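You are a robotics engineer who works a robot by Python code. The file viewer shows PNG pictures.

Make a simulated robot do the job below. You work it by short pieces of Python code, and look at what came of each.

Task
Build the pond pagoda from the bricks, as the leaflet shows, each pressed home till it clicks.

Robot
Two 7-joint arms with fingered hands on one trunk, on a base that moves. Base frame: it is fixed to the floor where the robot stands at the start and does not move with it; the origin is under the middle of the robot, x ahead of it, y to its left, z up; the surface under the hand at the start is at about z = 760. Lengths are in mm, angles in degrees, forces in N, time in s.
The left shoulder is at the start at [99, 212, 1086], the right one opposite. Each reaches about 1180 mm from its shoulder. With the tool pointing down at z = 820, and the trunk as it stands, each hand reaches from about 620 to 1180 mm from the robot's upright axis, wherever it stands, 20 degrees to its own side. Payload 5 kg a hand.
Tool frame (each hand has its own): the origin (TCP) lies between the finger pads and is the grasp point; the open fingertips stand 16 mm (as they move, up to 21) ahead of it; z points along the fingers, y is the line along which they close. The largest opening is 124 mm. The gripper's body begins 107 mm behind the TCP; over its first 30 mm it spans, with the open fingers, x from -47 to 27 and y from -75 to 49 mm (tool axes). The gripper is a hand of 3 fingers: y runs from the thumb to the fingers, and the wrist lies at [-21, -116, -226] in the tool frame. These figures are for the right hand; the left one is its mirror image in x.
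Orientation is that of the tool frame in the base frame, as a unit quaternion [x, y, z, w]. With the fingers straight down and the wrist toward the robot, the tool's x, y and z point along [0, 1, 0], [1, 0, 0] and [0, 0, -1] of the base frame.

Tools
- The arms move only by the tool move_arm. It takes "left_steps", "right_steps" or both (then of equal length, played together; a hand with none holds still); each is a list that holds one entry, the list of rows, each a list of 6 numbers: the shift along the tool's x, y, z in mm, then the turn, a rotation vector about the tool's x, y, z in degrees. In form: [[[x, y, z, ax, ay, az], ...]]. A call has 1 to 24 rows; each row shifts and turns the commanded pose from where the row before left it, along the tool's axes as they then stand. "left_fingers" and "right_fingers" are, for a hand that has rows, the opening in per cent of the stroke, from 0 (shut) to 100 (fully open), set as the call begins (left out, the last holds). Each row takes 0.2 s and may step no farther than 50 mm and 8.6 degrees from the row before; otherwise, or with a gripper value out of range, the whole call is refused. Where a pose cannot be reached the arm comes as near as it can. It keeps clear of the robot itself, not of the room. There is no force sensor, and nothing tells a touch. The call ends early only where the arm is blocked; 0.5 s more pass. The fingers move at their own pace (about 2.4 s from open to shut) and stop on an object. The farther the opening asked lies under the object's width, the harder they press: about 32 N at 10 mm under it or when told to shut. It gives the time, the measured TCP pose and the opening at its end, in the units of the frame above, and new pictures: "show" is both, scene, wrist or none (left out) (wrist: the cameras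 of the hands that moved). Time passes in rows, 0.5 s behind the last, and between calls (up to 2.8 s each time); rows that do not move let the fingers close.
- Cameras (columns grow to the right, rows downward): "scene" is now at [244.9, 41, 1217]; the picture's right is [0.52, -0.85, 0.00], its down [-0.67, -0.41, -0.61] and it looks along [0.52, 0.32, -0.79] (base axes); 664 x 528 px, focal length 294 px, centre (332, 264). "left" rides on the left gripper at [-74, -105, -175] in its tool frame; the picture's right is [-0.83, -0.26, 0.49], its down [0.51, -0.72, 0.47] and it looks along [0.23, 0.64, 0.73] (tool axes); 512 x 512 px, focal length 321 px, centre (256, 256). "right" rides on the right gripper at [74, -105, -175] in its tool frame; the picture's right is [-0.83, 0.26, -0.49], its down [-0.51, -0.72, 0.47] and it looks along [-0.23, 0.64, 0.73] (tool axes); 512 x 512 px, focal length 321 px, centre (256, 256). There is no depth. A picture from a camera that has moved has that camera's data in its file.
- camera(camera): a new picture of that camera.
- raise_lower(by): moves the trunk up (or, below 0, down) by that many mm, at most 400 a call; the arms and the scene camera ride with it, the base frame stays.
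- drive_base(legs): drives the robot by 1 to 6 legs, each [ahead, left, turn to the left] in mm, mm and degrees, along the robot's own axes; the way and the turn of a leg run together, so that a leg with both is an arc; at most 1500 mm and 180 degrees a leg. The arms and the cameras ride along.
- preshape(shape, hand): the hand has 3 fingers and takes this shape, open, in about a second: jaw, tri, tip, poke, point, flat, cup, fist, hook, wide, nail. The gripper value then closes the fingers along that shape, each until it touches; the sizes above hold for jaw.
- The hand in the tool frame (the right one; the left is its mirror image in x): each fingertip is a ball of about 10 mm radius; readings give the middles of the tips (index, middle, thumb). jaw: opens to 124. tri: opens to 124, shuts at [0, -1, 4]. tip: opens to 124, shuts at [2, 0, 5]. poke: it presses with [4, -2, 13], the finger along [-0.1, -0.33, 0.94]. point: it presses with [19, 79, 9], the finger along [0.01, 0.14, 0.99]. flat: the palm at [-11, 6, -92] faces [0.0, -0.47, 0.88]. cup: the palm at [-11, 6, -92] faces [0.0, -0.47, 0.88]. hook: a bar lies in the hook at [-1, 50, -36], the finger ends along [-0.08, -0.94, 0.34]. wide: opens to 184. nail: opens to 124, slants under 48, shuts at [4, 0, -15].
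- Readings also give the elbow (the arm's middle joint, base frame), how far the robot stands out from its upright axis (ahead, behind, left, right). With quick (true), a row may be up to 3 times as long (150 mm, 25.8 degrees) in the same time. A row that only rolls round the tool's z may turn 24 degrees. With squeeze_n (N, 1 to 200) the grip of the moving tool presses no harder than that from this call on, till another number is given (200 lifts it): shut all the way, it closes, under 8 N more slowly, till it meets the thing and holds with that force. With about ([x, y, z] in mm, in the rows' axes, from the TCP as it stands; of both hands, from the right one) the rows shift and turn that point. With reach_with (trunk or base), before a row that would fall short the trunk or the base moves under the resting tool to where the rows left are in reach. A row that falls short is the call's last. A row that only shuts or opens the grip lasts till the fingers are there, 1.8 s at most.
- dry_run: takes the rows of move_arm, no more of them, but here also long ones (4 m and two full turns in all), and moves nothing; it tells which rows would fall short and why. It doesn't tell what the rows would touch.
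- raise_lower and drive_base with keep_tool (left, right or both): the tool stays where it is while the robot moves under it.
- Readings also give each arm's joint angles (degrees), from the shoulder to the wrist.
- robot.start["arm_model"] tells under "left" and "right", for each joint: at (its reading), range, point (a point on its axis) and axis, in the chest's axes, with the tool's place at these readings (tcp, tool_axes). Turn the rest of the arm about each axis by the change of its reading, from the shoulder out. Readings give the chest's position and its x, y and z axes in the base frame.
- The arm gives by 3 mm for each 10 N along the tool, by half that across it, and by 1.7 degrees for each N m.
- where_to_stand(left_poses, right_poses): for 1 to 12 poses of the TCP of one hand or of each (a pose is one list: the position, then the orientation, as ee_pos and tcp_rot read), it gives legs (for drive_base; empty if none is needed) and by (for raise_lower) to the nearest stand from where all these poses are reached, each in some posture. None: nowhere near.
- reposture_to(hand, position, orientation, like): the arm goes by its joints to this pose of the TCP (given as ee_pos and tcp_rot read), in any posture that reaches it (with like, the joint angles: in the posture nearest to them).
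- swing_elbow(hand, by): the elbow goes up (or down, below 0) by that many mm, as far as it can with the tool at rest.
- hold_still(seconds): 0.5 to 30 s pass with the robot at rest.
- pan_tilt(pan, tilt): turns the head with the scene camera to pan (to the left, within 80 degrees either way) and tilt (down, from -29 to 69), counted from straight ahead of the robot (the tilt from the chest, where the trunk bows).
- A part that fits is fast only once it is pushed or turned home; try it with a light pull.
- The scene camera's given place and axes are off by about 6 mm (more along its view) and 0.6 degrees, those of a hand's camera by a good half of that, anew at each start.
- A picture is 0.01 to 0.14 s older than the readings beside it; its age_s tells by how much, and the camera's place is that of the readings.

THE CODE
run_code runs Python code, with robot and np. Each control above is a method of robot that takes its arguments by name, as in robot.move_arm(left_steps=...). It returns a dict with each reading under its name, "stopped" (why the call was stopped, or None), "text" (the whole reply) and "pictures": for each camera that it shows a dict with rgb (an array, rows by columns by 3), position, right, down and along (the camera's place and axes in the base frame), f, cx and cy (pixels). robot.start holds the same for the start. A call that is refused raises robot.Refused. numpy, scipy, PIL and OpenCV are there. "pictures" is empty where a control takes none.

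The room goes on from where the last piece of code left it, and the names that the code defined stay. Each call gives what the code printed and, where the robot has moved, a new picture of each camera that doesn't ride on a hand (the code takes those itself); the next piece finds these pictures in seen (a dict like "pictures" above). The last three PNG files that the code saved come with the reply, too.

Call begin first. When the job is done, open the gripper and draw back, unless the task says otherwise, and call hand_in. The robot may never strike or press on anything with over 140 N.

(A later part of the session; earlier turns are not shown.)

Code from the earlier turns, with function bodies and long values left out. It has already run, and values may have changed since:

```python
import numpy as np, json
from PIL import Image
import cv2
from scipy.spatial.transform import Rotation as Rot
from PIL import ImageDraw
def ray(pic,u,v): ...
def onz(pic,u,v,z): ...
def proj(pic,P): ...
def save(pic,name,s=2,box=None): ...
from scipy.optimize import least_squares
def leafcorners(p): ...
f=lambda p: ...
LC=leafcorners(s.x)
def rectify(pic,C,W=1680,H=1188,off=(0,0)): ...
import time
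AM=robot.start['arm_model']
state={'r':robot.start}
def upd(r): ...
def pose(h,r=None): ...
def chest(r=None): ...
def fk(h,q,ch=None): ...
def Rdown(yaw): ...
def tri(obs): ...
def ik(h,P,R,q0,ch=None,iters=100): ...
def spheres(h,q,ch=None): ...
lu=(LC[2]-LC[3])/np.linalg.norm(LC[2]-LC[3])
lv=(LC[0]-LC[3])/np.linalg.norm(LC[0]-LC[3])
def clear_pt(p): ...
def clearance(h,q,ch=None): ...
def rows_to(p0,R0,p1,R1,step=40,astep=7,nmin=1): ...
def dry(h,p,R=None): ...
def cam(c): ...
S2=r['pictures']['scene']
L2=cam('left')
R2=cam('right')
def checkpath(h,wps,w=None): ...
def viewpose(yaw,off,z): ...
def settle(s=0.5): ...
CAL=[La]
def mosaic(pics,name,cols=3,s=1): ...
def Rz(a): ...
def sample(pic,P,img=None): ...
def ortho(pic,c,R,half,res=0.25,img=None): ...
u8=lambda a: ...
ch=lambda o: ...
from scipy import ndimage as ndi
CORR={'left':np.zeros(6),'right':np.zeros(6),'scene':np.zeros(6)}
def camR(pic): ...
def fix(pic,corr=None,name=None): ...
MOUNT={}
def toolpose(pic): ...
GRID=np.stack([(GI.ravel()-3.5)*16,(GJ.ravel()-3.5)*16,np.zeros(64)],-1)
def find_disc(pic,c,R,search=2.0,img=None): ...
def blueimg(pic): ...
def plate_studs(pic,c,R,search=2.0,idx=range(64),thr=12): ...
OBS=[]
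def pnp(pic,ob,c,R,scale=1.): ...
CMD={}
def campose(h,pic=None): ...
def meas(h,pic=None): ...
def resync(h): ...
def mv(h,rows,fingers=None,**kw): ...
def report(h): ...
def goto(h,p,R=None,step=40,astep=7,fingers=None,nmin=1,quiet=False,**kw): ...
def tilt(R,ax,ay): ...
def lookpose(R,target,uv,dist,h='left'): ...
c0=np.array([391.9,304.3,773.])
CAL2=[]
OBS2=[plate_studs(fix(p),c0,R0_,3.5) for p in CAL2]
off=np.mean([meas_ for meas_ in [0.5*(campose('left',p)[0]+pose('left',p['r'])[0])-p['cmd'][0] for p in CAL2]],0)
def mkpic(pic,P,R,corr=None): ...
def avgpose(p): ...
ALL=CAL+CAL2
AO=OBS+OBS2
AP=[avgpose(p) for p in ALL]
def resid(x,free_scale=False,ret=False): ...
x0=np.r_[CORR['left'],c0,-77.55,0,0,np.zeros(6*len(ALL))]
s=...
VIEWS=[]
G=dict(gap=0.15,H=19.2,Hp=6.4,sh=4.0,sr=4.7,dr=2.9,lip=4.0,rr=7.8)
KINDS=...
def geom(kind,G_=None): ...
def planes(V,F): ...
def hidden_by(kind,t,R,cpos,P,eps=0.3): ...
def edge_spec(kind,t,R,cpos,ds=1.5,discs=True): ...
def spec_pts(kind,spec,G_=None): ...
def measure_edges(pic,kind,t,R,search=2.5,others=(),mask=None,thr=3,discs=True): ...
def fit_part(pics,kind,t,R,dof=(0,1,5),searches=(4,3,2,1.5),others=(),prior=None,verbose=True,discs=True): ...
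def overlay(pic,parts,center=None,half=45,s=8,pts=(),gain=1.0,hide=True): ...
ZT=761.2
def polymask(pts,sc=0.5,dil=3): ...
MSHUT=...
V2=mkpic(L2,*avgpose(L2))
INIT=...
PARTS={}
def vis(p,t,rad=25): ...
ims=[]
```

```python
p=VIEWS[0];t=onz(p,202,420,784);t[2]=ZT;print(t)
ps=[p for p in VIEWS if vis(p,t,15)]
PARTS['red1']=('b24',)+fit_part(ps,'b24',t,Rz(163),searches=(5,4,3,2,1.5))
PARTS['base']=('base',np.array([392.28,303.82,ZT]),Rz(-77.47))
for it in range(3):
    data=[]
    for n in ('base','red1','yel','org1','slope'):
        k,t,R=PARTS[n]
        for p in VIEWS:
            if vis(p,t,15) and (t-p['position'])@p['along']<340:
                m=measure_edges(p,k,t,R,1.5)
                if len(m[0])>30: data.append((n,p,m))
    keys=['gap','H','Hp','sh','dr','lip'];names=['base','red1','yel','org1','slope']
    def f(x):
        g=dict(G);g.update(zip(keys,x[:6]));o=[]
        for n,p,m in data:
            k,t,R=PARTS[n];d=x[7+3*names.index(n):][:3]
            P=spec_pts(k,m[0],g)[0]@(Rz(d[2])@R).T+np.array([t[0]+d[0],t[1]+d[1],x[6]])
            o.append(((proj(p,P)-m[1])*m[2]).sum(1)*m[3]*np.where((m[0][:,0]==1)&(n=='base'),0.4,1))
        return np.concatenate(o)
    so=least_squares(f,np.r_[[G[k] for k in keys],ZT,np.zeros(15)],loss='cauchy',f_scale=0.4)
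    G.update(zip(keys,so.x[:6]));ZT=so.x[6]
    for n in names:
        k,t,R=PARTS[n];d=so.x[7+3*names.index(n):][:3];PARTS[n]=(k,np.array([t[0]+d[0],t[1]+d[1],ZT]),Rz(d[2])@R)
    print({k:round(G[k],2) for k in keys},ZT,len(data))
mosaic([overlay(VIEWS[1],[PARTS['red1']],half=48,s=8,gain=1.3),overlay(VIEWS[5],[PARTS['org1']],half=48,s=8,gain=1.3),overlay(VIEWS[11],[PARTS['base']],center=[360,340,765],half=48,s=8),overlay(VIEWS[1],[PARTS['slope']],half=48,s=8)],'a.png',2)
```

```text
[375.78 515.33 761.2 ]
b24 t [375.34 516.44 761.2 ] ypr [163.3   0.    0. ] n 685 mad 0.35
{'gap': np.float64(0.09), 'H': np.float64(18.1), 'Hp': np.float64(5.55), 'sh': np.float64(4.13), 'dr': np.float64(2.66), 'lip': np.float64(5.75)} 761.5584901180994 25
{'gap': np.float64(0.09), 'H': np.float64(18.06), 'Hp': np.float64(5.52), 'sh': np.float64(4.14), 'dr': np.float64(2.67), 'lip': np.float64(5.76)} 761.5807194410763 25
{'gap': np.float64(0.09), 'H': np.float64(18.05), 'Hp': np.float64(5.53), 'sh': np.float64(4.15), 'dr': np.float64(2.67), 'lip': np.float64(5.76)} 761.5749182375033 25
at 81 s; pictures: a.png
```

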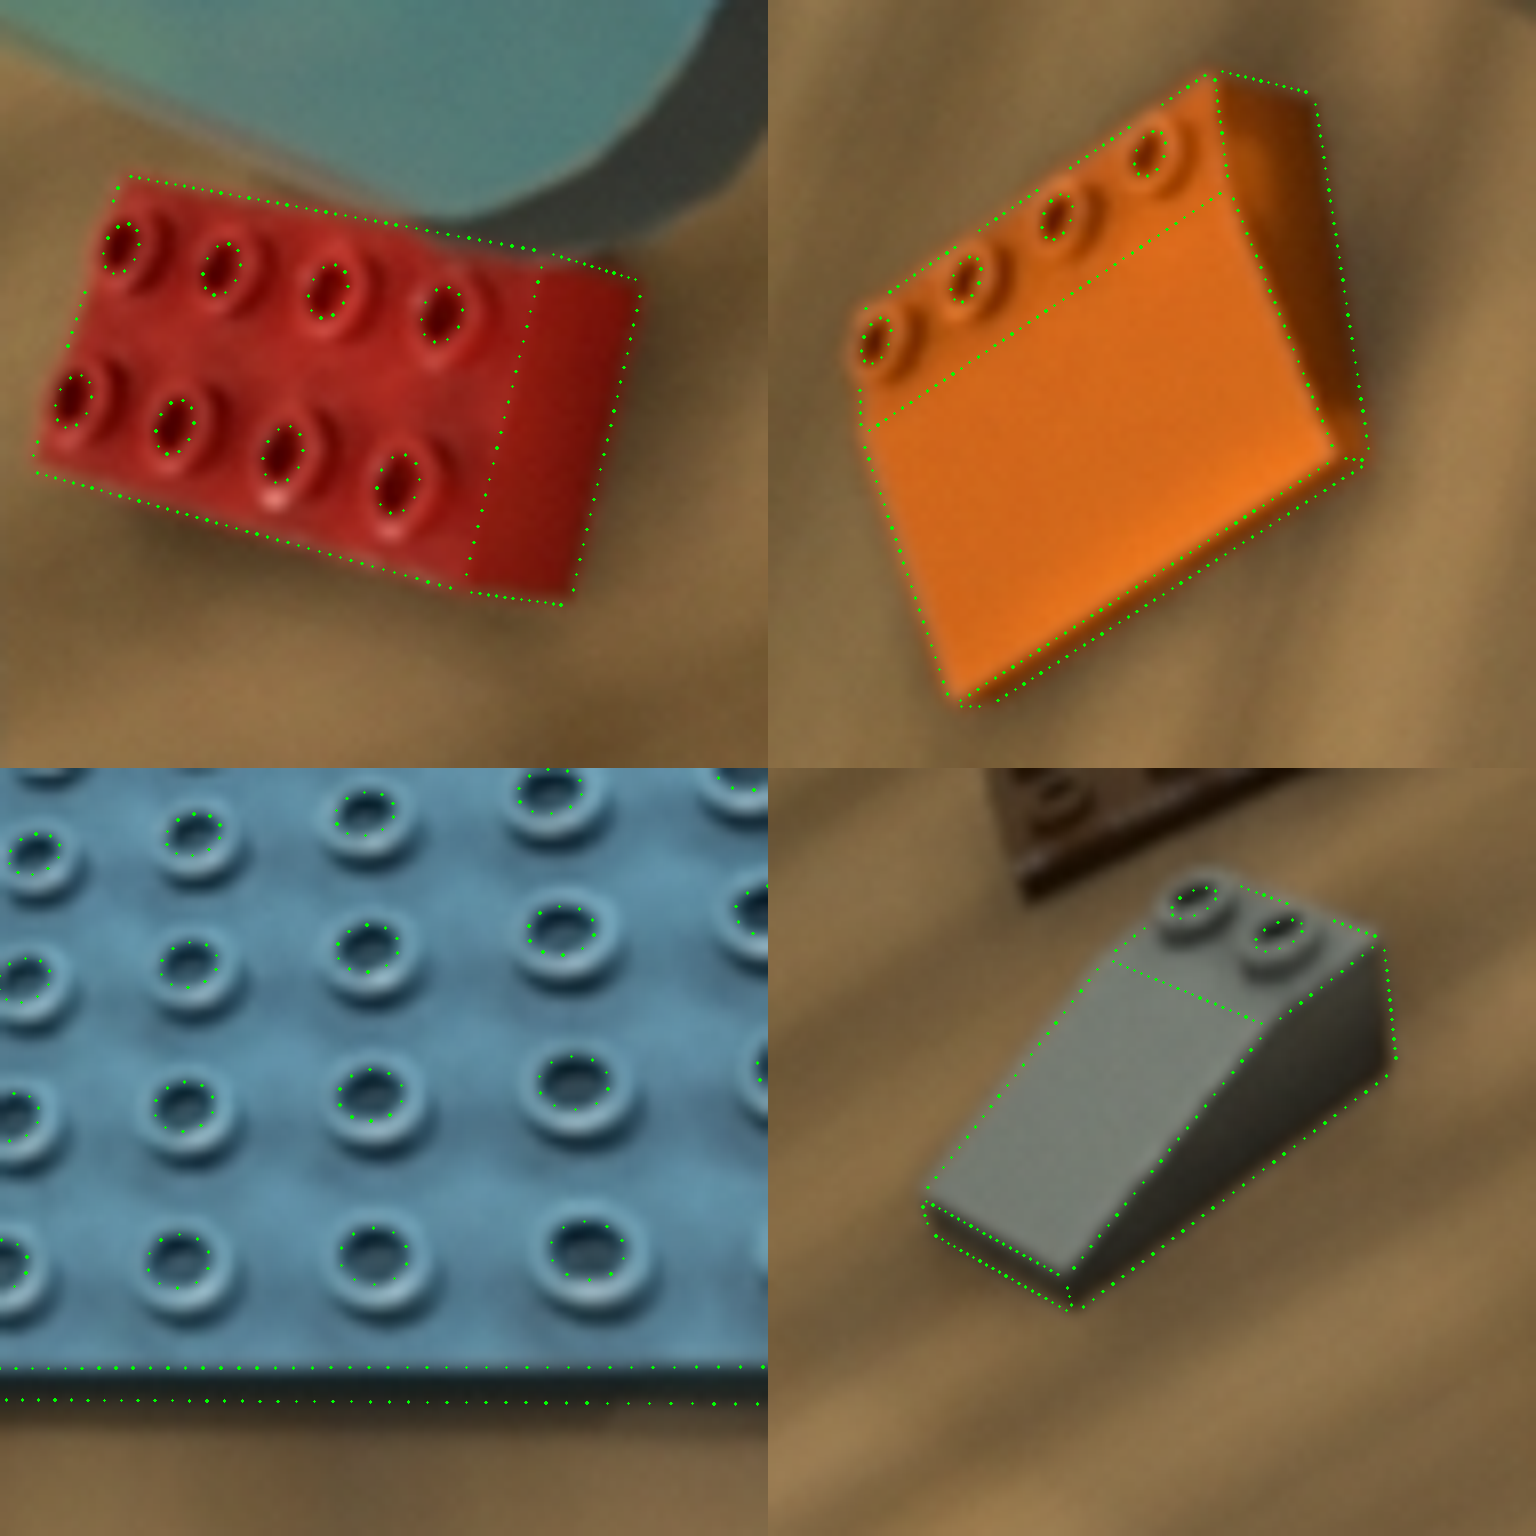

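```python
G.update(gap=0.1,H=18.2,Hp=5.6,sh=4.15,dr=2.67,lip=5.7);ZT=761.5
WN=np.array([np.cos(np.radians(12.5)),np.sin(np.radians(12.5)),0])
save(S2,'a.png',5,(10,280,210,380))
save(VIEWS[6],'b.png',4,(0,0,256,256))
for n,(u,v) in dict(a=(0,412),b=(1400,100)).items():
    P=np.array([640+(700-v)*.5,300-(u-700)*.5,775]);o=V2['position'];P=o+(P-o)*(761.5-o[2])/(775-o[2]);print(P,P@WN)
for k in (4,6,7,8,9,10,11,12): print(k,proj(VIEWS[k],LC[[0,3]]).round().tolist())
```

```text
[792.57 653.57 761.5 ] 915.2391068985493
[952.2  -62.74 761.5 ] 916.0520756631417
4 [[235.0, -40.0], [475.0, 290.0]]
6 [[23.0, 157.0], [338.0, 258.0]]
7 [[-137.0, 50.0], [313.0, 216.0]]
8 [[-154.0, 72.0], [233.0, 205.0]]
9 [[9.0, 46.0], [297.0, 198.0]]
10 [[-153.0, -108.0], [367.0, 187.0]]
11 [[142.0, 64.0], [385.0, 232.0]]
12 [[67.0, 66.0], [404.0, 188.0]]
at 81 s; pictures: a.png, b.png
```

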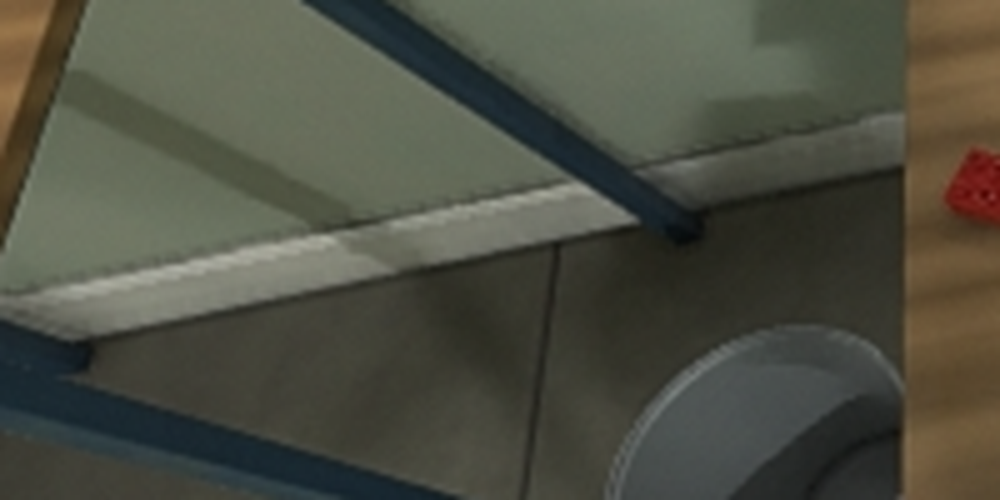

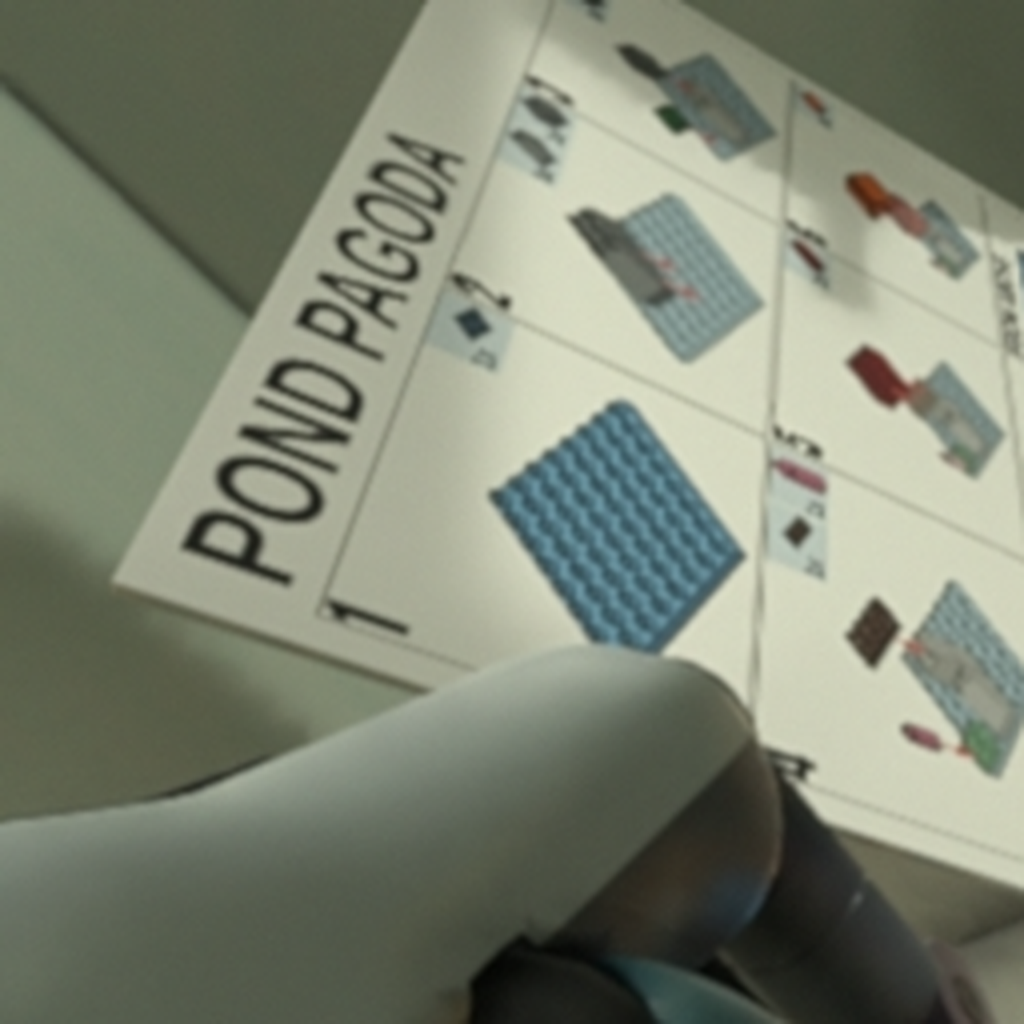

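```python
TL=tri([(VIEWS[6],28,145),(VIEWS[9],17,38),(VIEWS[11],150,57),(VIEWS[12],69,57),(R2,34,242)]);BL=tri([(VIEWS[6],339,250),(VIEWS[7],314,208),(VIEWS[4],486,286),(VIEWS[2],459,216)])
print(TL,BL,LC[0],LC[3])
for u,v in ((85,340),(900,170)): P=onz(S2,10+u/5,280+v/5,0);print('wall foot',P,P@WN)
print('table edge by S2',onz(S2,384/2,410/2,761.5)@WN,onz(S2,866/2,336/2,761.5)@WN)
LC=np.array([TL,TL+lu*421,BL+lu*421,BL]);lv=(TL-BL)/np.linalg.norm(TL-BL);WD=925.
def swivel_family(h,P,R,ch,n=30,seed=0):
    rng=np.random.default_rng(seed);out=[]
    for k in range(n):
        q0=np.array([rng.uniform(0,110),rng.uniform(10,100),rng.uniform(-90,20),rng.uniform(50,120),rng.uniform(0,130),rng.uniform(-100,-20),rng.uniform(-110,90)])
        q,ok=ik(h,P,R,q0,ch,60)
        if ok:
            rg=np.array(AM[h]['range']);out.append((q,np.minimum(q-rg[:,0],rg[:,1]-q).min(),clearance(h,q,ch),fk(h,q,ch)[2][3]))
    return out
cp,cR=chest()
PICKS=[('slope',-161),('grey1',-66),('grey1',24),('grey2',-44),('green',13),('green',-77),('brown',-96),('pink',-80),('red2',-42),('org2',-56),('org1',-130),('red1',-107),('red1',-17),('yel',-26)]
for dx,dy in ((0,0),(110,0)):
    ch=(cp+np.array([dx,dy,0]),cR);print('stand',dx,dy)
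    for n,yaw in PICKS:
        fam=swivel_family('left',PARTS[n][1]+[0,0,17],Rdown(yaw),ch,14)
        if not fam: print(n,yaw,'none');continue
        b=max(fam,key=lambda f:min(f[1]*3,f[2][0],f[2][1]+20,50)+0.01*f[1])
        print(n,yaw,len(fam),b[0].round(),'margin',round(b[1]),'clr',b[2].round(),'elbow',b[3].round())
```

```text
[ 570.11  210.27 1025.25] [418.63 205.9  765.77] [ 573.21  219.58 1024.51] [421.96 213.96 764.  ]
wall foot [ 518.93 1786.92    0.  ] 893.387055222741
wall foot [705.14 990.3    0.  ] 902.7649507722475
table edge by S2 928.8303054159102 924.2536491679306
stand 0 0
slope -161 10 [ 72.  11. -85.  44. -79.  94.  50.] margin 21 clr [65. 57. 45.] elbow [ 407.  479. 1160.]
grey1 -66 12 [ 54.  49. -59.  64. 104. -56. -72.] margin 59 clr [370.  75.  44.] elbow [ 232.  761. 1147.]
grey1 24 14 [ 48.  53. -62.  89.  24. -59.  72.] margin 55 clr [259.  54.  44.] elbow [ 193.  780. 1137.]
grey2 -44 14 [ 61.  33. -66.  61.  78. -42. -27.] margin 56 clr [205.  11.  45.] elbow [ 322.  649. 1125.]
green 13 14 [ 48.  34. -53.  77.  22. -59.  54.] margin 56 clr [176.  -5.  43.] elbow [ 260.  667. 1071.]
green -77 14 [ 58.  27. -45.  45.  87. -69. -80.] margin 43 clr [299.  -6.  43.] elbow [ 330.  613. 1106.]
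brown -96 13 [ 69.  17. -79.  49. 105. -61. -79.] margin 40 clr [110.  48.  44.] elbow [ 390.  528. 1147.]
pink -80 14 [ 74.  10. -90.  44. 111. -46. -63.] margin 33 clr [52. 64. 45.] elbow [ 413.  467. 1170.]
red2 -42 14 [  80.    3. -112.   38.  104.  -25.  -11.] margin 26 clr [27. 23. 41.] elbow [ 431.  412. 1208.]
org2 -56 14 [  75.  -13. -102.   16.  115.  -34.  -41.] margin 10 clr [-22.  92.  46.] elbow [ 397.  276. 1183.]
org1 -130 13 [  83.   38. -113.   63.  -48.   70.   59.] margin 34 clr [224.  57.  45.] elbow [ 360.  689. 1252.]
red1 -107 12 [ 57.  69. -87. 106. -73.  51.  90.] margin 38 clr [244. 309.  45.] elbow [ 134.  854. 1237.]
red1 -17 14 [-15.  20.   9. 125.  31. -66. -14.] margin 19 clr [265. 371.  45.] elbow [-168.  587.  948.]
yel -26 13 [  4.  25.  -7. 112.  32. -67. -11.] margin 32 clr [194. 264.  45.] elbow [-16. 620. 936.]
stand 110 0
slope -161 10 [  66.   24.  -83.   73.   97.  -90. -115.] margin 25 clr [93. 57. 45.] elbow [ 474.  579. 1132.]
grey1 -66 12 [ 41.  61. -55.  84. 102. -49. -65.] margin 60 clr [370.  75.  44.] elbow [ 250.  822. 1164.]
grey1 24 14 [  9.  28.  -5. 105.   7. -71.  37.] margin 39 clr [259.  54.  44.] elbow [127. 643. 949.]
grey2 -44 14 [ 44.  40. -51.  84.  61. -48. -16.] margin 60 clr [205.  11.  45.] elbow [ 335.  704. 1072.]
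green 13 14 [ 32.  38. -41.  96.  14. -67.  54.] margin 48 clr [176.  -5.  43.] elbow [ 272.  696. 1024.]
green -77 12 [ 56.  45. -66.  73.  99. -55. -67.] margin 60 clr [305.  -6.  43.] elbow [ 366.  735. 1137.]
brown -96 11 [ 66.  30. -84.  76.  99. -52. -64.] margin 53 clr [137.  48.  44.] elbow [ 459.  625. 1144.]
pink -80 13 [ 71.  22. -91.  72.  92. -40. -40.] margin 45 clr [89. 64. 45.] elbow [ 494.  567. 1158.]
red2 -42 14 [ 62.  17. -76.  69.  48. -43.  13.] margin 40 clr [52. 23. 41.] elbow [ 471.  523. 1098.]
org2 -56 14 [  90.   -2. -131.   61.   91.  -14.   16.] margin 16 clr [52. 92. 46.] elbow [ 559.  378. 1278.]
org1 -130 11 [  77.   51. -104.   85.  -61.   65.   70.] margin 43 clr [224.  57.  45.] elbow [ 395.  768. 1243.]
red1 -107 12 [ 42.  77. -80. 118. -80.  45.  94.] margin 26 clr [244. 309.  45.] elbow [ 174.  879. 1258.]
red1 -17 14 [ 36.  82. -91. 133. -15. -41.  86.] margin 11 clr [265. 371.  45.] elbow [ 137.  889. 1282.]
yel -26 14 [ -8.   3.  12. 124.  27. -77. -34.] margin 20 clr [194. 264.  45.] elbow [-16. 450. 906.]
at 81 s; pictures: none, as the robot has not moved
```

```python
WD=917.
PB=PARTS['base'][1].copy()
def obs_pose(az,el,dist,roll,uv,target):
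    d=np.array([np.cos(np.radians(az))*np.cos(np.radians(el)),np.sin(np.radians(az))*np.cos(np.radians(el)),np.sin(np.radians(el))])
    cpos=target+d*dist;a=-d;rt=np.cross(a,[0,0,1]);rt/=np.linalg.norm(rt);dn=np.cross(a,rt)
    Rl=np.array([rt,dn,a]).T@Rz(roll)
    v=np.array([(uv[0]-256)/320.6,(uv[1]-256)/320.6,1]);v/=np.linalg.norm(v);ax=np.cross(v,[0,0,1.])
    Rc_=Rl@Rot.from_rotvec(ax/np.linalg.norm(ax)*np.arccos(v[2])).as_matrix()
    pm,Rm=MOUNT['right'];R=Rc_@Rm.T
    return cpos-R@pm,R
def table_clr(S):
    o=[]
    for p,r_ in S:
        dx=max(0,315-p@WN);dz=max(0,p[2]-762,730-p[2]);o.append(np.hypot(dx,dz)-r_)
    return min(o)
def trunk_clr(S):
    return min(np.hypot(p[0]-(cp[0]-10),max(0,abs(p[1]-cp[1])-60))-150-r_ for p,r_ in S[8:])
qL=[]
for yaw in (12.5,-77.5):
    for dp in ((0,0,20),(0,0,110),(-57,36,15)):
        q,ok=ik('left',PB+dp,Rdown(yaw),[11,40,-47,127,20,-70,30]);qL+=spheres('left',q)+[(PB+dp,45)]
qL+=[(PB+[0,0,60],70)]
def arm_clr(S,S2_): return min(np.linalg.norm(p-p2)-r1-r2 for p,r1 in S for p2,r2 in S2_)
res=[]
qr=state['r']['right_joint angles']
for az in (235,248,260):
  for roll in range(-180,180,30):
    for uv in ((110,256),(130,140),(130,370)):
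        P,R=obs_pose(az,20,260,roll,uv,PB+[0,0,35])
        q,ok=ik('right',P,R,qr,iters=60)
        if not ok: q,ok=ik('right',P,R,[20,40,-30,110,-60,-40,0],iters=60)
        if not ok: continue
        S=spheres('right',q)+[(P,30)];rg=np.array(AM['right']['range'])
        c=[table_clr(S),min(clear_pt(p)[0]-r_ for p,r_ in S),trunk_clr(S),arm_clr(S,qL)]
        res.append((min(c),az,roll,uv,np.round(c),q.round(),P.round()))
for x in sorted(res,key=lambda x:-x[0])[:14]: print(x)
```

```text
(np.float64(11.824067208307284), 260, 150, (130, 140), array([17., 92., 86., 12.]), array([  5.,  43., -47., 114., 114., -42.,  89.]), array([265., 263., 881.]))
(np.float64(-4.831692097620731), 260, -180, (110, 256), array([20., 92., 81., -5.]), array([  7.,  44., -48., 121.,  87., -40., 145.]), array([295., 272., 861.]))
(np.float64(-8.551806519105998), 248, -60, (130, 140), array([ 43.,  -9., 175.,  11.]), array([ 42.,  52., -80., 117., -26., -18.,  40.]), array([485., 181., 835.]))
(np.float64(-8.676052672580454), 248, 150, (130, 140), array([ 18., 134.,  33.,  -9.]), array([  1.,  42., -50., 118., 110., -26.,  90.]), array([259., 291., 881.]))
(np.float64(-11.150041899555767), 248, 0, (130, 370), array([ 36.,  -3., 175., -11.]), array([ 32.,  47., -72., 101.,  29.,  25.,  36.]), array([448., 231., 840.]))
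(np.float64(-13.954283785121788), 260, -60, (130, 140), array([ 43., -14., 224.,  15.]), array([ 53.,  50., -87., 111., -17.,  -5.,  35.]), array([508., 203., 835.]))
(np.float64(-14.115964427309896), 260, -30, (110, 256), array([ 34., -14., 226.,  17.]), array([ 37.,  46., -68., 102., -33.,  18.,  71.]), array([481., 227., 826.]))
(np.float64(-14.67765476171278), 260, -150, (130, 370), array([ 33.,  92., 107., -15.]), array([  22.,   46.,  -60.,  122., -104.,   46.,   12.]), array([304., 269., 833.]))
(np.float64(-14.70500933082863), 248, -180, (130, 370), array([ -3., 114., -15.,   4.]), array([ -8.,  29., -36., 124.,  42., -53., 171.]), array([295., 274., 793.]))
(np.float64(-15.26398048093614), 260, -180, (130, 370), array([-15.,  92.,  68.,   5.]), array([  8.,  42., -49., 121.,  58., -49., 166.]), array([303., 255., 793.]))
(np.float64(-17.220550626708956), 235, 30, (130, 370), array([  8., -17.,  53.,   4.]), array([ -3.,  32., -35., 105.,  19.,  10.,  54.]), array([423., 207., 800.]))
(np.float64(-17.327119281225567), 235, -30, (110, 256), array([ 34., -17., 123.,   9.]), array([ 26.,  51., -69., 116., -67., -17., 104.]), array([440., 196., 826.]))
(np.float64(-18.027884761239584), 235, 0, (130, 370), array([ 40.,   1.,  98., -18.]), array([  5.,  38., -42., 108.,   9.,  14.,  42.]), array([430., 220., 840.]))
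(np.float64(-18.866789664583507), 248, 150, (110, 256), array([-19., 129.,  33.,   5.]), array([  4.,  43., -54., 119.,  59., -24., 138.]), array([275., 281., 813.]))
at 81 s; pictures: none, as the robot has not moved
```

```python
rng=np.random.default_rng(1);res=[];t0=time.time()
QLP=np.array([p for p,r_ in qL]);QLR=np.array([r_ for p,r_ in qL])
def evalobs(az,el,dist,roll,uv):
    P,R=obs_pose(az,el,dist,roll,uv,PB+[0,0,35])
    q,ok=ik('right',P,R,qr,iters=40)
    if not ok: return None
    S=spheres('right',q)+[(P,30)];rg=np.array(AM['right']['range'])
    c=[table_clr(S),min(clear_pt(p)[0]-r_ for p,r_ in S),trunk_clr(S),min((np.linalg.norm(QLP-p,axis=1)-QLR-r_).min() for p,r_ in S)]
    return (round(min(c)),round(az),round(el),round(dist),round(roll),np.round(uv),np.round(c),q.round(),P.round())
while time.time()-t0<40:
    uv=(rng.uniform(85,170),rng.uniform(90,420))
    x=evalobs(rng.uniform(225,268),rng.uniform(12,28),rng.uniform(270,340),rng.uniform(-180,180),uv)
    if x: res.append(x)
print(len(res))
for x in sorted(res,key=lambda x:-(min(x[0],45)-0.3*x[3]))[:14]: print(x)
```

```text
2363
(37, 226, 19, 310, 2, array([ 86., 413.]), array([77., 49., 61., 37.]), array([ 31.,  55., -89., 116., -96., -55., 159.]), array([392., 162., 875.]))
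(36, 251, 21, 322, 130, array([98., 94.]), array([ 47., 156.,  69.,  36.]), array([  1.,  53., -49., 118., 118., -39.,  67.]), array([200., 212., 873.]))
(33, 237, 15, 316, -22, array([ 89., 348.]), array([ 72.,  33., 114.,  33.]), array([  37.,   58.,  -87.,  112., -118.,  -39.,  164.]), array([410., 165., 873.]))
(35, 225, 21, 326, -4, array([126., 324.]), array([53., 53., 55., 35.]), array([ 28.,  58., -83., 120., -84., -38., 144.]), array([371., 164., 845.]))
(36, 240, 16, 332, -152, array([116., 370.]), array([ 61., 159.,  36.,  36.]), array([  65.,   51., -125.,  132.,  -37.,  -21.,  -42.]), array([254., 241., 852.]))
(34, 228, 24, 326, 10, array([121., 313.]), array([34., 44., 70., 44.]), array([ 25.,  58., -79., 120., -75., -35., 149.]), array([370., 155., 826.]))
(26, 262, 21, 300, 136, array([ 89., 110.]), array([ 26., 100.,  98.,  32.]), array([  6.,  50., -46., 113., 115., -54.,  77.]), array([229., 201., 871.]))
(26, 250, 16, 302, -175, array([108., 331.]), array([ 31., 134.,  63.,  26.]), array([  4.,  49., -51., 125.,  67., -32., 168.]), array([273., 242., 833.]))
(31, 227, 16, 320, -22, array([135., 266.]), array([31., 39., 58., 40.]), array([ 28.,  58., -81., 119., -85., -33., 129.]), array([374., 159., 823.]))
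(32, 234, 19, 324, -18, array([151., 272.]), array([33., 32., 94., 33.]), array([ 24.,  58., -70., 118., -92., -15., 142.]), array([384., 164., 825.]))
(36, 238, 26, 338, -18, array([ 93., 315.]), array([ 87.,  36., 115.,  50.]), array([ 28.,  61., -70., 122., -84., -17., 135.]), array([410., 150., 879.]))
(32, 234, 16, 326, -26, array([111., 340.]), array([83., 51., 94., 32.]), array([  36.,   59.,  -86.,  116., -114.,  -35.,  155.]), array([391., 168., 875.]))
(28, 228, 26, 313, -18, array([ 95., 314.]), array([75., 41., 75., 28.]), array([ 29.,  58., -78., 125., -68., -33., 116.]), array([397., 166., 867.]))
(27, 234, 17, 310, -22, array([ 98., 318.]), array([65., 27., 99., 28.]), array([  33.,   58.,  -82.,  115., -105.,  -33.,  151.]), array([407., 167., 857.]))
at 81 s; pictures: none, as the robot has not moved
```

```python
TIPS={};SH={}
for shape in ('jaw','tri','tip','nail'):
    r=upd(robot.preshape(shape=shape,hand='left'))
    for pc in (70,52,38,26,13):
        r=mv('left',[[0]*6],fingers=pc);r=settle()
        TIPS[shape,pc]=(r['left_width'],np.array(r['left_fingertips']));print(shape,pc,r['left_width'],r['left_fingertips'])
        SH[shape,pc]=cam('left')
report('left')
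ims=[]
for shape in ('jaw','tri','tip','nail'):
    for pc in (52,26,13):
        p=mkpic(SH[shape,pc],np.zeros(3),np.eye(3))
        ims.append(overlay(p,[],center=[0,0,-5],half=85,s=2.4,gain=1.6,pts=[(t,10) for t in TIPS[shape,pc][1]]))
mosaic(ims,'a.png',3)
```

```text
jaw 70 87.6 [[-7.8, 53.0, 5.3], [15.8, 52.4, 5.6], [-0.3, -54.6, 3.8]]
jaw 52 65.7 [[-9.3, 41.7, 5.0], [15.1, 41.5, 5.0], [0.6, -44.2, 4.0]]
jaw 38 46.6 [[-9.5, 33.3, 4.9], [15.8, 33.2, 5.4], [-0.2, -34.5, 3.5]]
jaw 26 32.5 [[-9.0, 25.7, 4.9], [14.4, 26.4, 5.5], [0.2, -25.8, 3.3]]
jaw 13 14.1 [[-8.1, 18.0, 5.7], [16.0, 18.7, 5.0], [0.4, -18.6, 3.4]]
tri 70 85.3 [[-11.5, 52.6, 5.2], [12.5, 53.0, 4.5], [0.0, -54.2, 2.8]]
tri 52 64.9 [[-12.2, 41.5, 4.9], [13.1, 42.3, 5.6], [0.1, -43.2, 2.8]]
tri 38 47.4 [[-11.9, 32.5, 5.4], [13.1, 32.8, 4.5], [0.0, -34.8, 3.6]]
tri 26 32.0 [[-12.2, 25.8, 6.5], [13.4, 24.3, 4.1], [0.0, -26.4, 3.0]]
tri 13 13.9 [[-13.1, 17.1, 5.1], [11.9, 17.1, 5.5], [0.2, -18.6, 3.6]]
tip 70 87.8 [[0.0, 52.2, 5.4], [13.3, -3.6, -56.7], [0.0, -54.2, 4.7]]
tip 52 65.7 [[-0.5, 41.1, 5.0], [13.3, -3.6, -56.7], [0.0, -44.8, 3.8]]
tip 38 46.7 [[-1.6, 32.9, 5.0], [13.4, -5.3, -57.2], [0.3, -33.2, 4.3]]
tip 26 33.3 [[-2.1, 25.1, 5.0], [12.7, -4.3, -57.4], [-0.2, -26.5, 2.7]]
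tip 13 14.3 [[-3.0, 16.5, 5.4], [12.3, -3.8, -57.3], [-0.8, -18.5, 3.5]]
nail 70 87.1 [[-0.1, 52.7, 5.7], [12.6, -3.1, -55.7], [0.0, -53.9, 4.1]]
nail 52 64.1 [[-0.4, 41.1, -0.7], [13.2, -3.4, -57.7], [0.9, -42.5, -1.9]]
nail 38 48.2 [[-2.6, 34.4, -14.4], [13.2, -3.4, -57.7], [-2.9, -34.1, -15.2]]
nail 26 32.5 [[-4.8, 25.6, -16.1], [13.2, -3.4, -57.7], [-3.1, -27.3, -15.4]]
nail 13 15.6 [[-5.2, 17.3, -13.8], [13.2, -3.4, -57.7], [-3.1, -18.7, -16.4]]
left cmd [381.1 366.3 858.4] meas-cmd [ 0.6 -0.1  0.5] aerr [ 0.1  0.3 -0.1] w 15.6 q [ -1  28 -26 137  -7 -89  48] clr [150. 384. 121.]
at 122 s; pictures: scene, a.png
```

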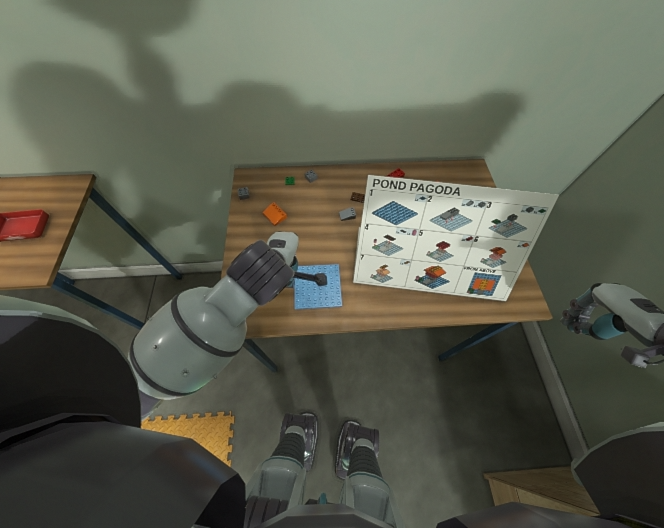

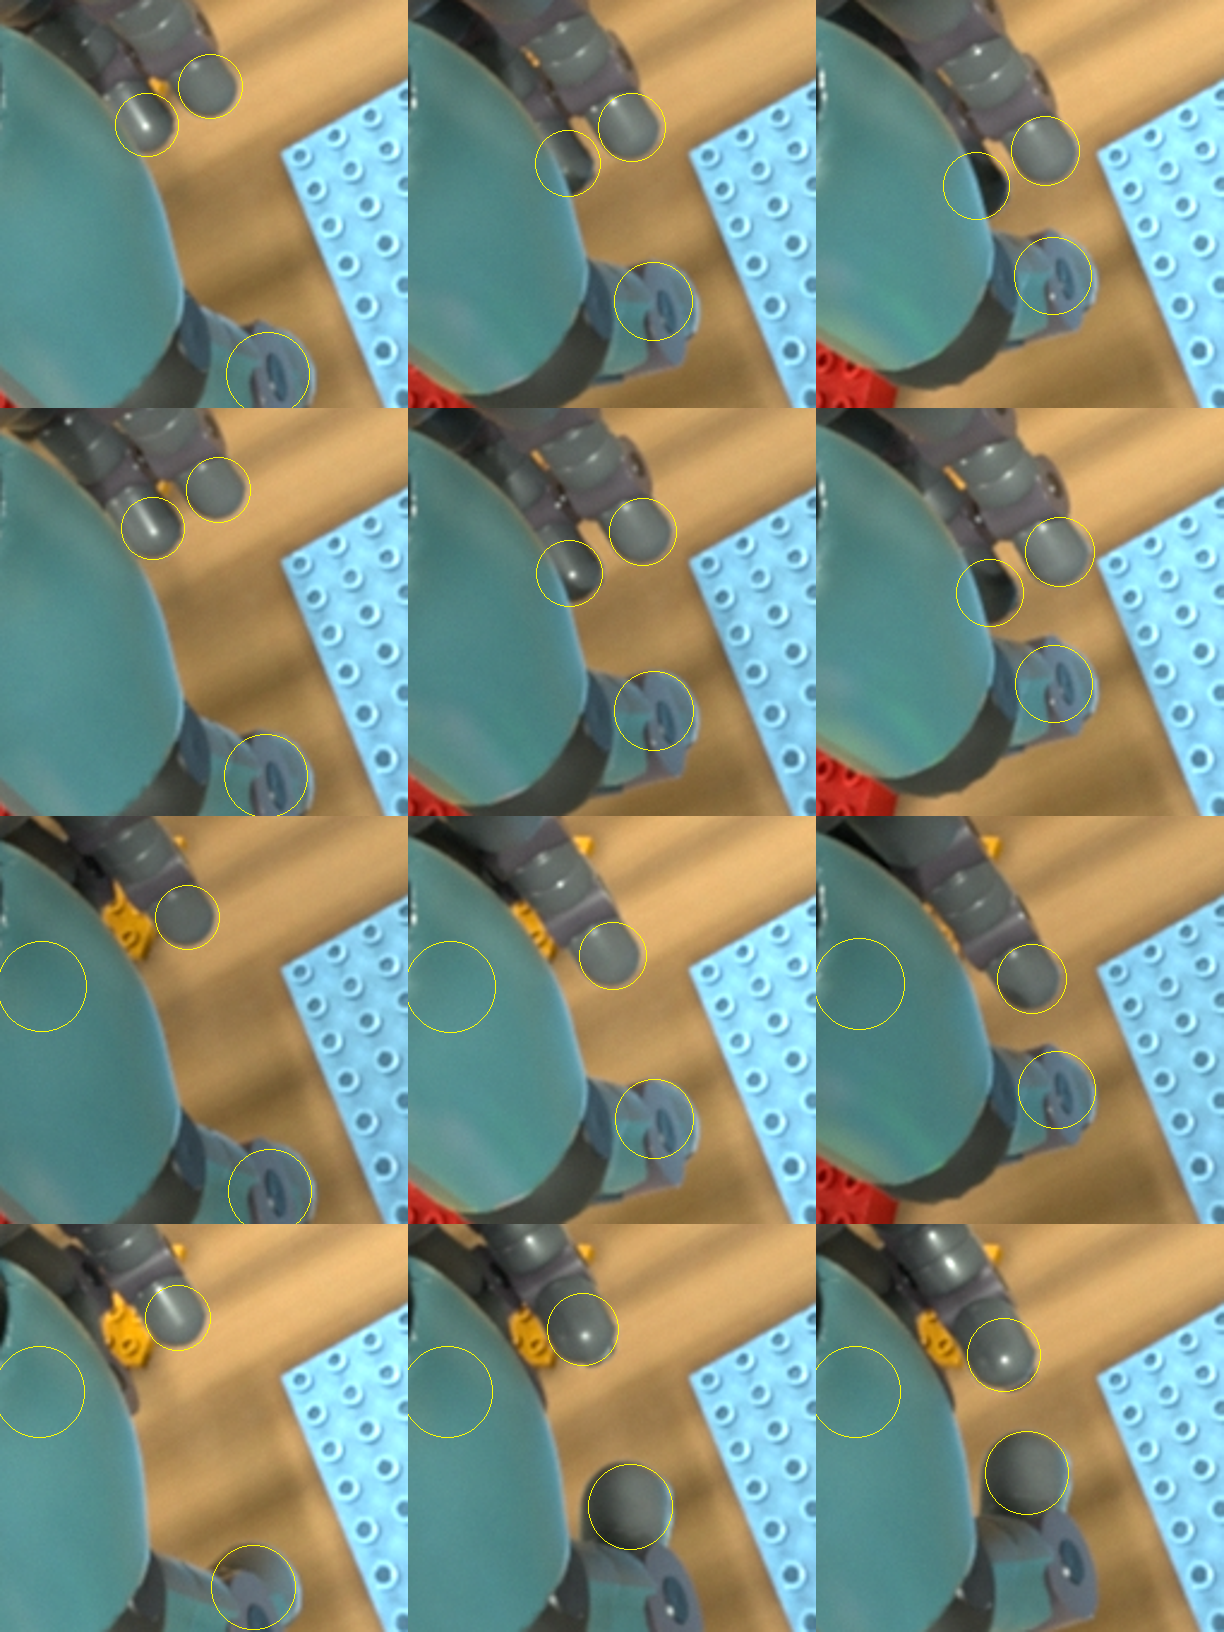

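```python
r=upd(robot.preshape(shape='tri',hand='left'))
r=mv('left',[[0]*6],fingers=42)
def snap(h='left',s=0.5):
    if s: settle(s)
    p=cam(h);p['cmd']=CMD[h];o=mkpic(p,*avgpose(p));o['tips']=np.array(state['r'][h+'_fingertips']);return o
def yawof(R): return np.degrees(np.arctan2(R[1,0],R[0,0]))
def drypath(h,wps):
    p0,R0=CMD[h];rows=[]
    for p,R in wps:
        rows+=rows_to(p0,R0,np.array(p,float),R,1e9,1e9,24//len(wps));p0,R0=np.array(p,float),R
    print(robot.dry_run(**{h+'_steps':[rows]})['text'])
k,t,R=PARTS['slope']
gp=t+R@np.array([0,7.5,0]);gp[2]=ZT+12.7+5.2
wps=[([520,420,900],Rdown(-60)),([630,330,880],Rdown(-140)),(gp+[0,0,45],Rdown(-161.2)),(gp,Rdown(-161.2))]
checkpath('left',wps,52);drypath('left',wps)
```

```text
[520. 420. 900.] ok True q [ 29.  51. -32. 113.  68. -63. -24.] clr [132. 271. 130.] elbow [ 117.  781. 1087.]
[630. 330. 880.] ok True q [  60.   25.  -54.   69.   88. -102. -103.] clr [ 76.  56. 146.] elbow [ 343.  599. 1113.]
[651.84 246.79 824.4 ] ok True q [  66.   11.  -63.   50.   82. -106. -126.] clr [64. 48. 90.] elbow [ 388.  479. 1126.]
[651.84 246.79 779.4 ] ok True q [  65.    8.  -64.   43.   81. -102. -130.] clr [52. 48. 45.] elbow [ 386.  457. 1118.]
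every row is in reach
left fingertips at the last pose, as now bent (base frame): [[615.0, 247.0, 774.0], [622.0, 224.0, 774.0], [689.0, 259.0, 775.0]]
at 125 s; pictures: scene
```

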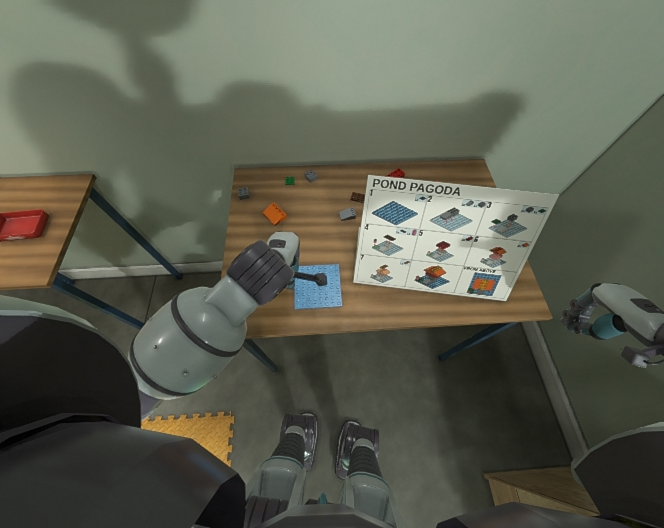

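```python
goto('left',*wps[0]);goto('left',*wps[1])
p=snap();save(p,'a.png',1.5);print(state['r']['left_elbow'])
checkpath('left',wps[2:],52)
```

```text
left cmd [520. 420. 900.] meas-cmd [ 0.3 -0.8  0.1] aerr [ 0.1 -0.1 -0.2] w 52.7 q [ 28  51 -31 113  68 -64 -25] clr [135. 270. 166.]
left cmd [630. 330. 880.] meas-cmd [ 0.  -1.8  0.5] aerr [ 0.1 -0.  -0.2] w 52.7 q [  59   25  -52   69   87 -103 -103] clr [ 74.  57. 146.]
[340.4, 594.8, 1106.8]
[651.84 246.79 824.4 ] ok True q [  65.   11.  -61.   50.   81. -106. -126.] clr [63. 48. 90.] elbow [ 387.  476. 1123.]
[651.84 246.79 779.4 ] ok True q [  64.    8.  -62.   43.   79. -103. -131.] clr [51. 48. 45.] elbow [ 384.  455. 1115.]
at 131 s; pictures: scene, a.png
```

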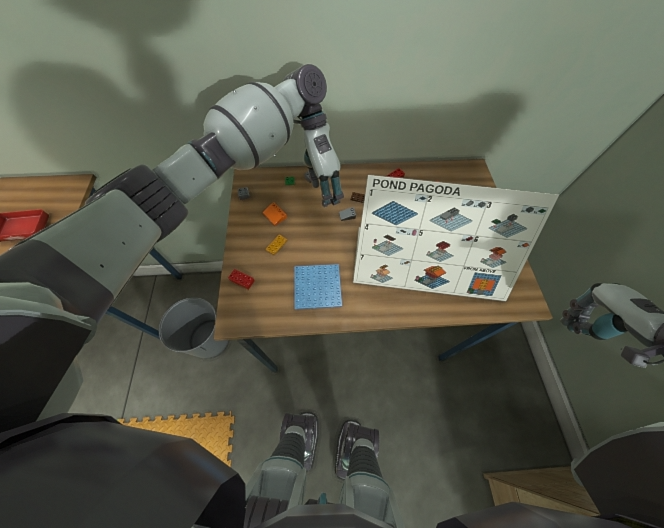

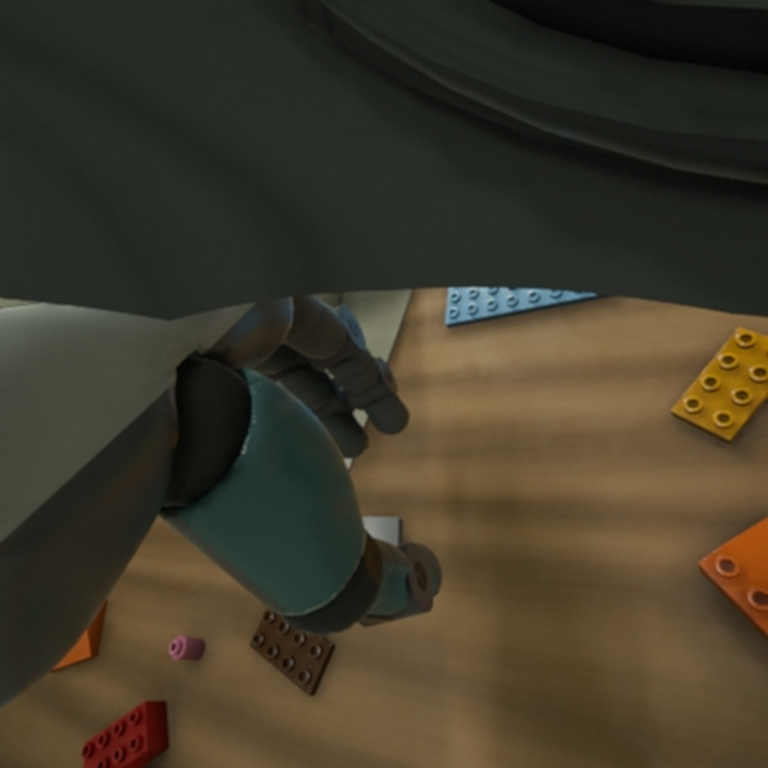

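```python
def camgap(h,q,ch=None):
    P,R,pts,axs=fk(h,q,ch);c=P+R@MOUNT[h][0];a=pts[3]-pts[5];a=-axs[4] if axs[4]@a<0 else axs[4]
    d=c-pts[5];s_=d@a;return round(s_),round(np.linalg.norm(d-s_*a))
q=state['r']['left_joint angles'];print(camgap('left',q))
for P,R in wps[2:]:
    q,ok=ik('left',P,R,q);print(q.round(),camgap('left',q))
for f_ in swivel_family('left',gp,Rdown(-161.2),chest(),30): print(f_[0].round(),f_[2].round(),f_[3].round(),camgap('left',f_[0]))
r=upd(robot.pan_tilt(pan=10,tilt=45));save(r['pictures']['scene'],'a.png',5,(230,110,390,320))
```

```text
(96, 50)
[  65.   11.  -61.   50.   81. -106. -126.] (75, 78)
[  64.    8.  -62.   43.   79. -103. -131.] (67, 85)
[  72.   10.  -84.   43.  100.  -95. -131.] [60. 48. 45.] [ 408.  470. 1159.] (62, 89)
[  58.    4.  -43.   43.   60. -110. -133.] [37. 48. 45.] [ 364.  427. 1084.] (67, 85)
[  65.    9.  -64.   43.   81. -102. -130.] [52. 48. 45.] [ 387.  457. 1119.] (67, 85)
[  69.   10.  -75.   43.   92.  -98. -130.] [57. 48. 45.] [ 398.  466. 1141.] (65, 87)
[  69.   10.  -78.   43.   94.  -97. -130.] [58. 48. 45.] [ 401.  467. 1145.] (64, 87)
[  65.    9.  -64.   43.   81. -102. -130.] [52. 48. 45.] [ 386.  457. 1118.] (67, 85)
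[  65.    9.  -64.   43.   81. -102. -130.] [52. 48. 45.] [ 386.  457. 1118.] (67, 85)
[  69.   10.  -78.   43.   94.  -97. -130.] [58. 48. 45.] [ 401.  468. 1146.] (64, 87)
[ 72.  11. -86.  43. -79.  94.  49.] [61. 48. 45.] [ 409.  470. 1162.] (61, 89)
[  61.    6.  -52.   43.   69. -107. -132.] [44. 48. 45.] [ 373.  442. 1097.] (68, 84)
[  77.   10.  -98.   43.  113.  -90. -132.] [65. 48. 45.] [ 422.  469. 1189.] (56, 92)
[  62.    7.  -55.   43.   72. -106. -131.] [46. 48. 45.] [ 377.  446. 1102.] (68, 84)
[  62.    7.  -55.   43.   73. -106. -131.] [47. 48. 45.] [ 377.  447. 1103.] (68, 84)
[  63.    7.  -57.   43.   75. -105. -131.] [48. 48. 45.] [ 379.  449. 1106.] (68, 84)
[  70.   10.  -81.   43.   97.  -96. -130.] [59. 48. 45.] [ 404.  469. 1151.] (63, 88)
[  69.   10.  -76.   43.   92.  -98. -130.] [57. 48. 45.] [ 399.  467. 1142.] (64, 87)
[  63.    8.  -58.   43.   75. -105. -131.] [48. 48. 45.] [ 380.  450. 1107.] (68, 84)
[  61.    6.  -53.   43.   70. -107. -132.] [45. 48. 45.] [ 374.  443. 1099.] (68, 84)
[  72.   11.  -85.   43.  100.  -95. -131.] [61. 48. 45.] [ 408.  470. 1160.] (62, 89)
[  58.    4.  -42.   43.   59. -111. -134.] [36. 48. 45.] [ 363.  425. 1082.] (67, 85)
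[  65.    9.  -64.   43.   81. -103. -130.] [52. 48. 45.] [ 386.  457. 1118.] (67, 85)
[  91.    1. -146.   43.  -20.   77.   35.] [66. 48. 45.] [ 452.  410. 1278.] (25, 105)
[  71.   10.  -83.   43.   99.  -95. -130.] [60. 48. 45.] [ 406.  469. 1156.] (62, 88)
at 132 s; pictures: scene, a.png
```

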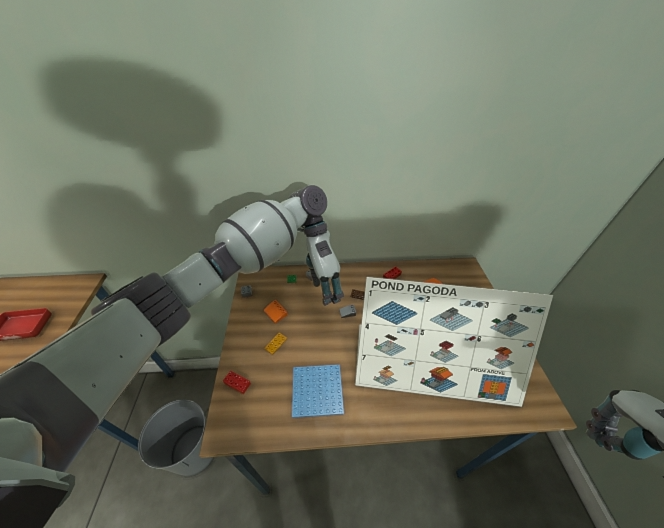

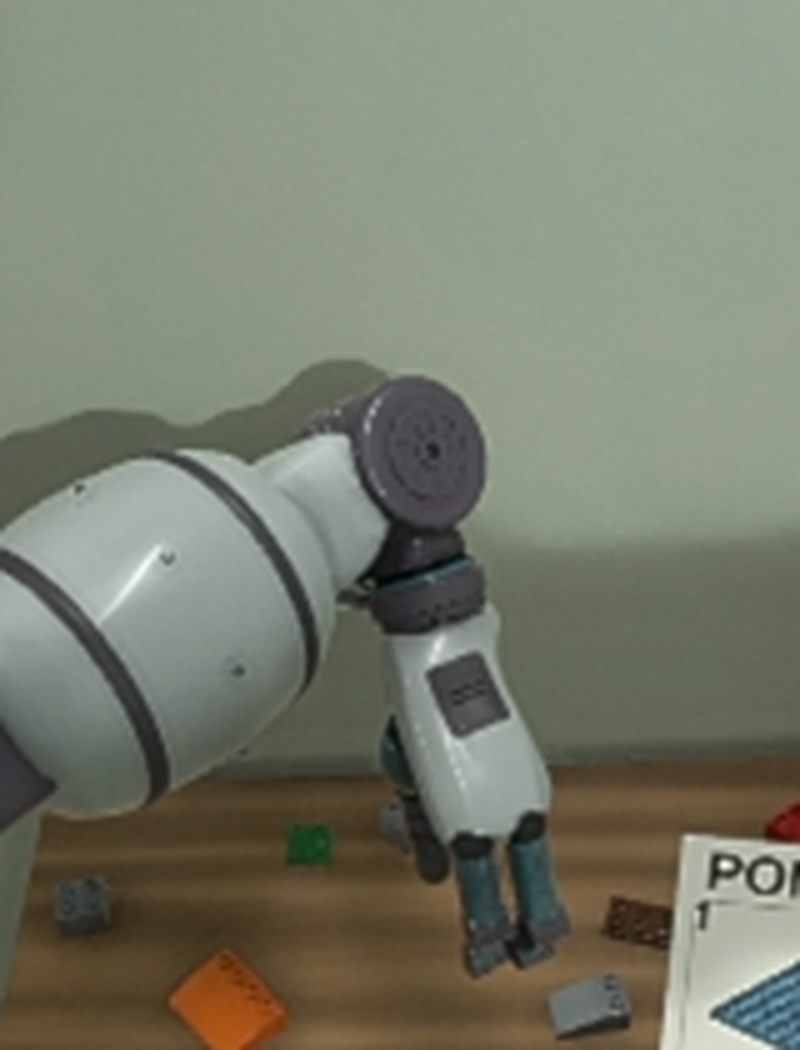

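```python
goto('left',gp+[0,15,75],Rdown(-161.2));pa=snap()
goto('left',gp+[0,0,30],Rdown(-161.2));pb=snap()
def tips_world(p): P,R=p['tool'];return [(P+R@t,10) for t in p['tips']]
mosaic([overlay(p,[PARTS['slope']],half=80,s=4.5,gain=1.6,pts=tips_world(p)) for p in (pa,pb)],'a.png',2)
save(pb,'b.png',2)
```

```text
left cmd [651.8 261.8 854.4] meas-cmd [0.2 0.  0.1] aerr [-0.1  0.1  0.3] w 52.7 q [  67   14  -63   55   85 -107 -123] clr [ 61.  46. 119.]
left cmd [651.8 246.8 809.4] meas-cmd [-0.6  0.1 -1. ] aerr [ 0.1  0.2 -0.4] w 52.7 q [  67   11  -69   47   87 -102 -127] clr [61. 48. 74.]
at 135 s; pictures: scene, a.png, b.png
```

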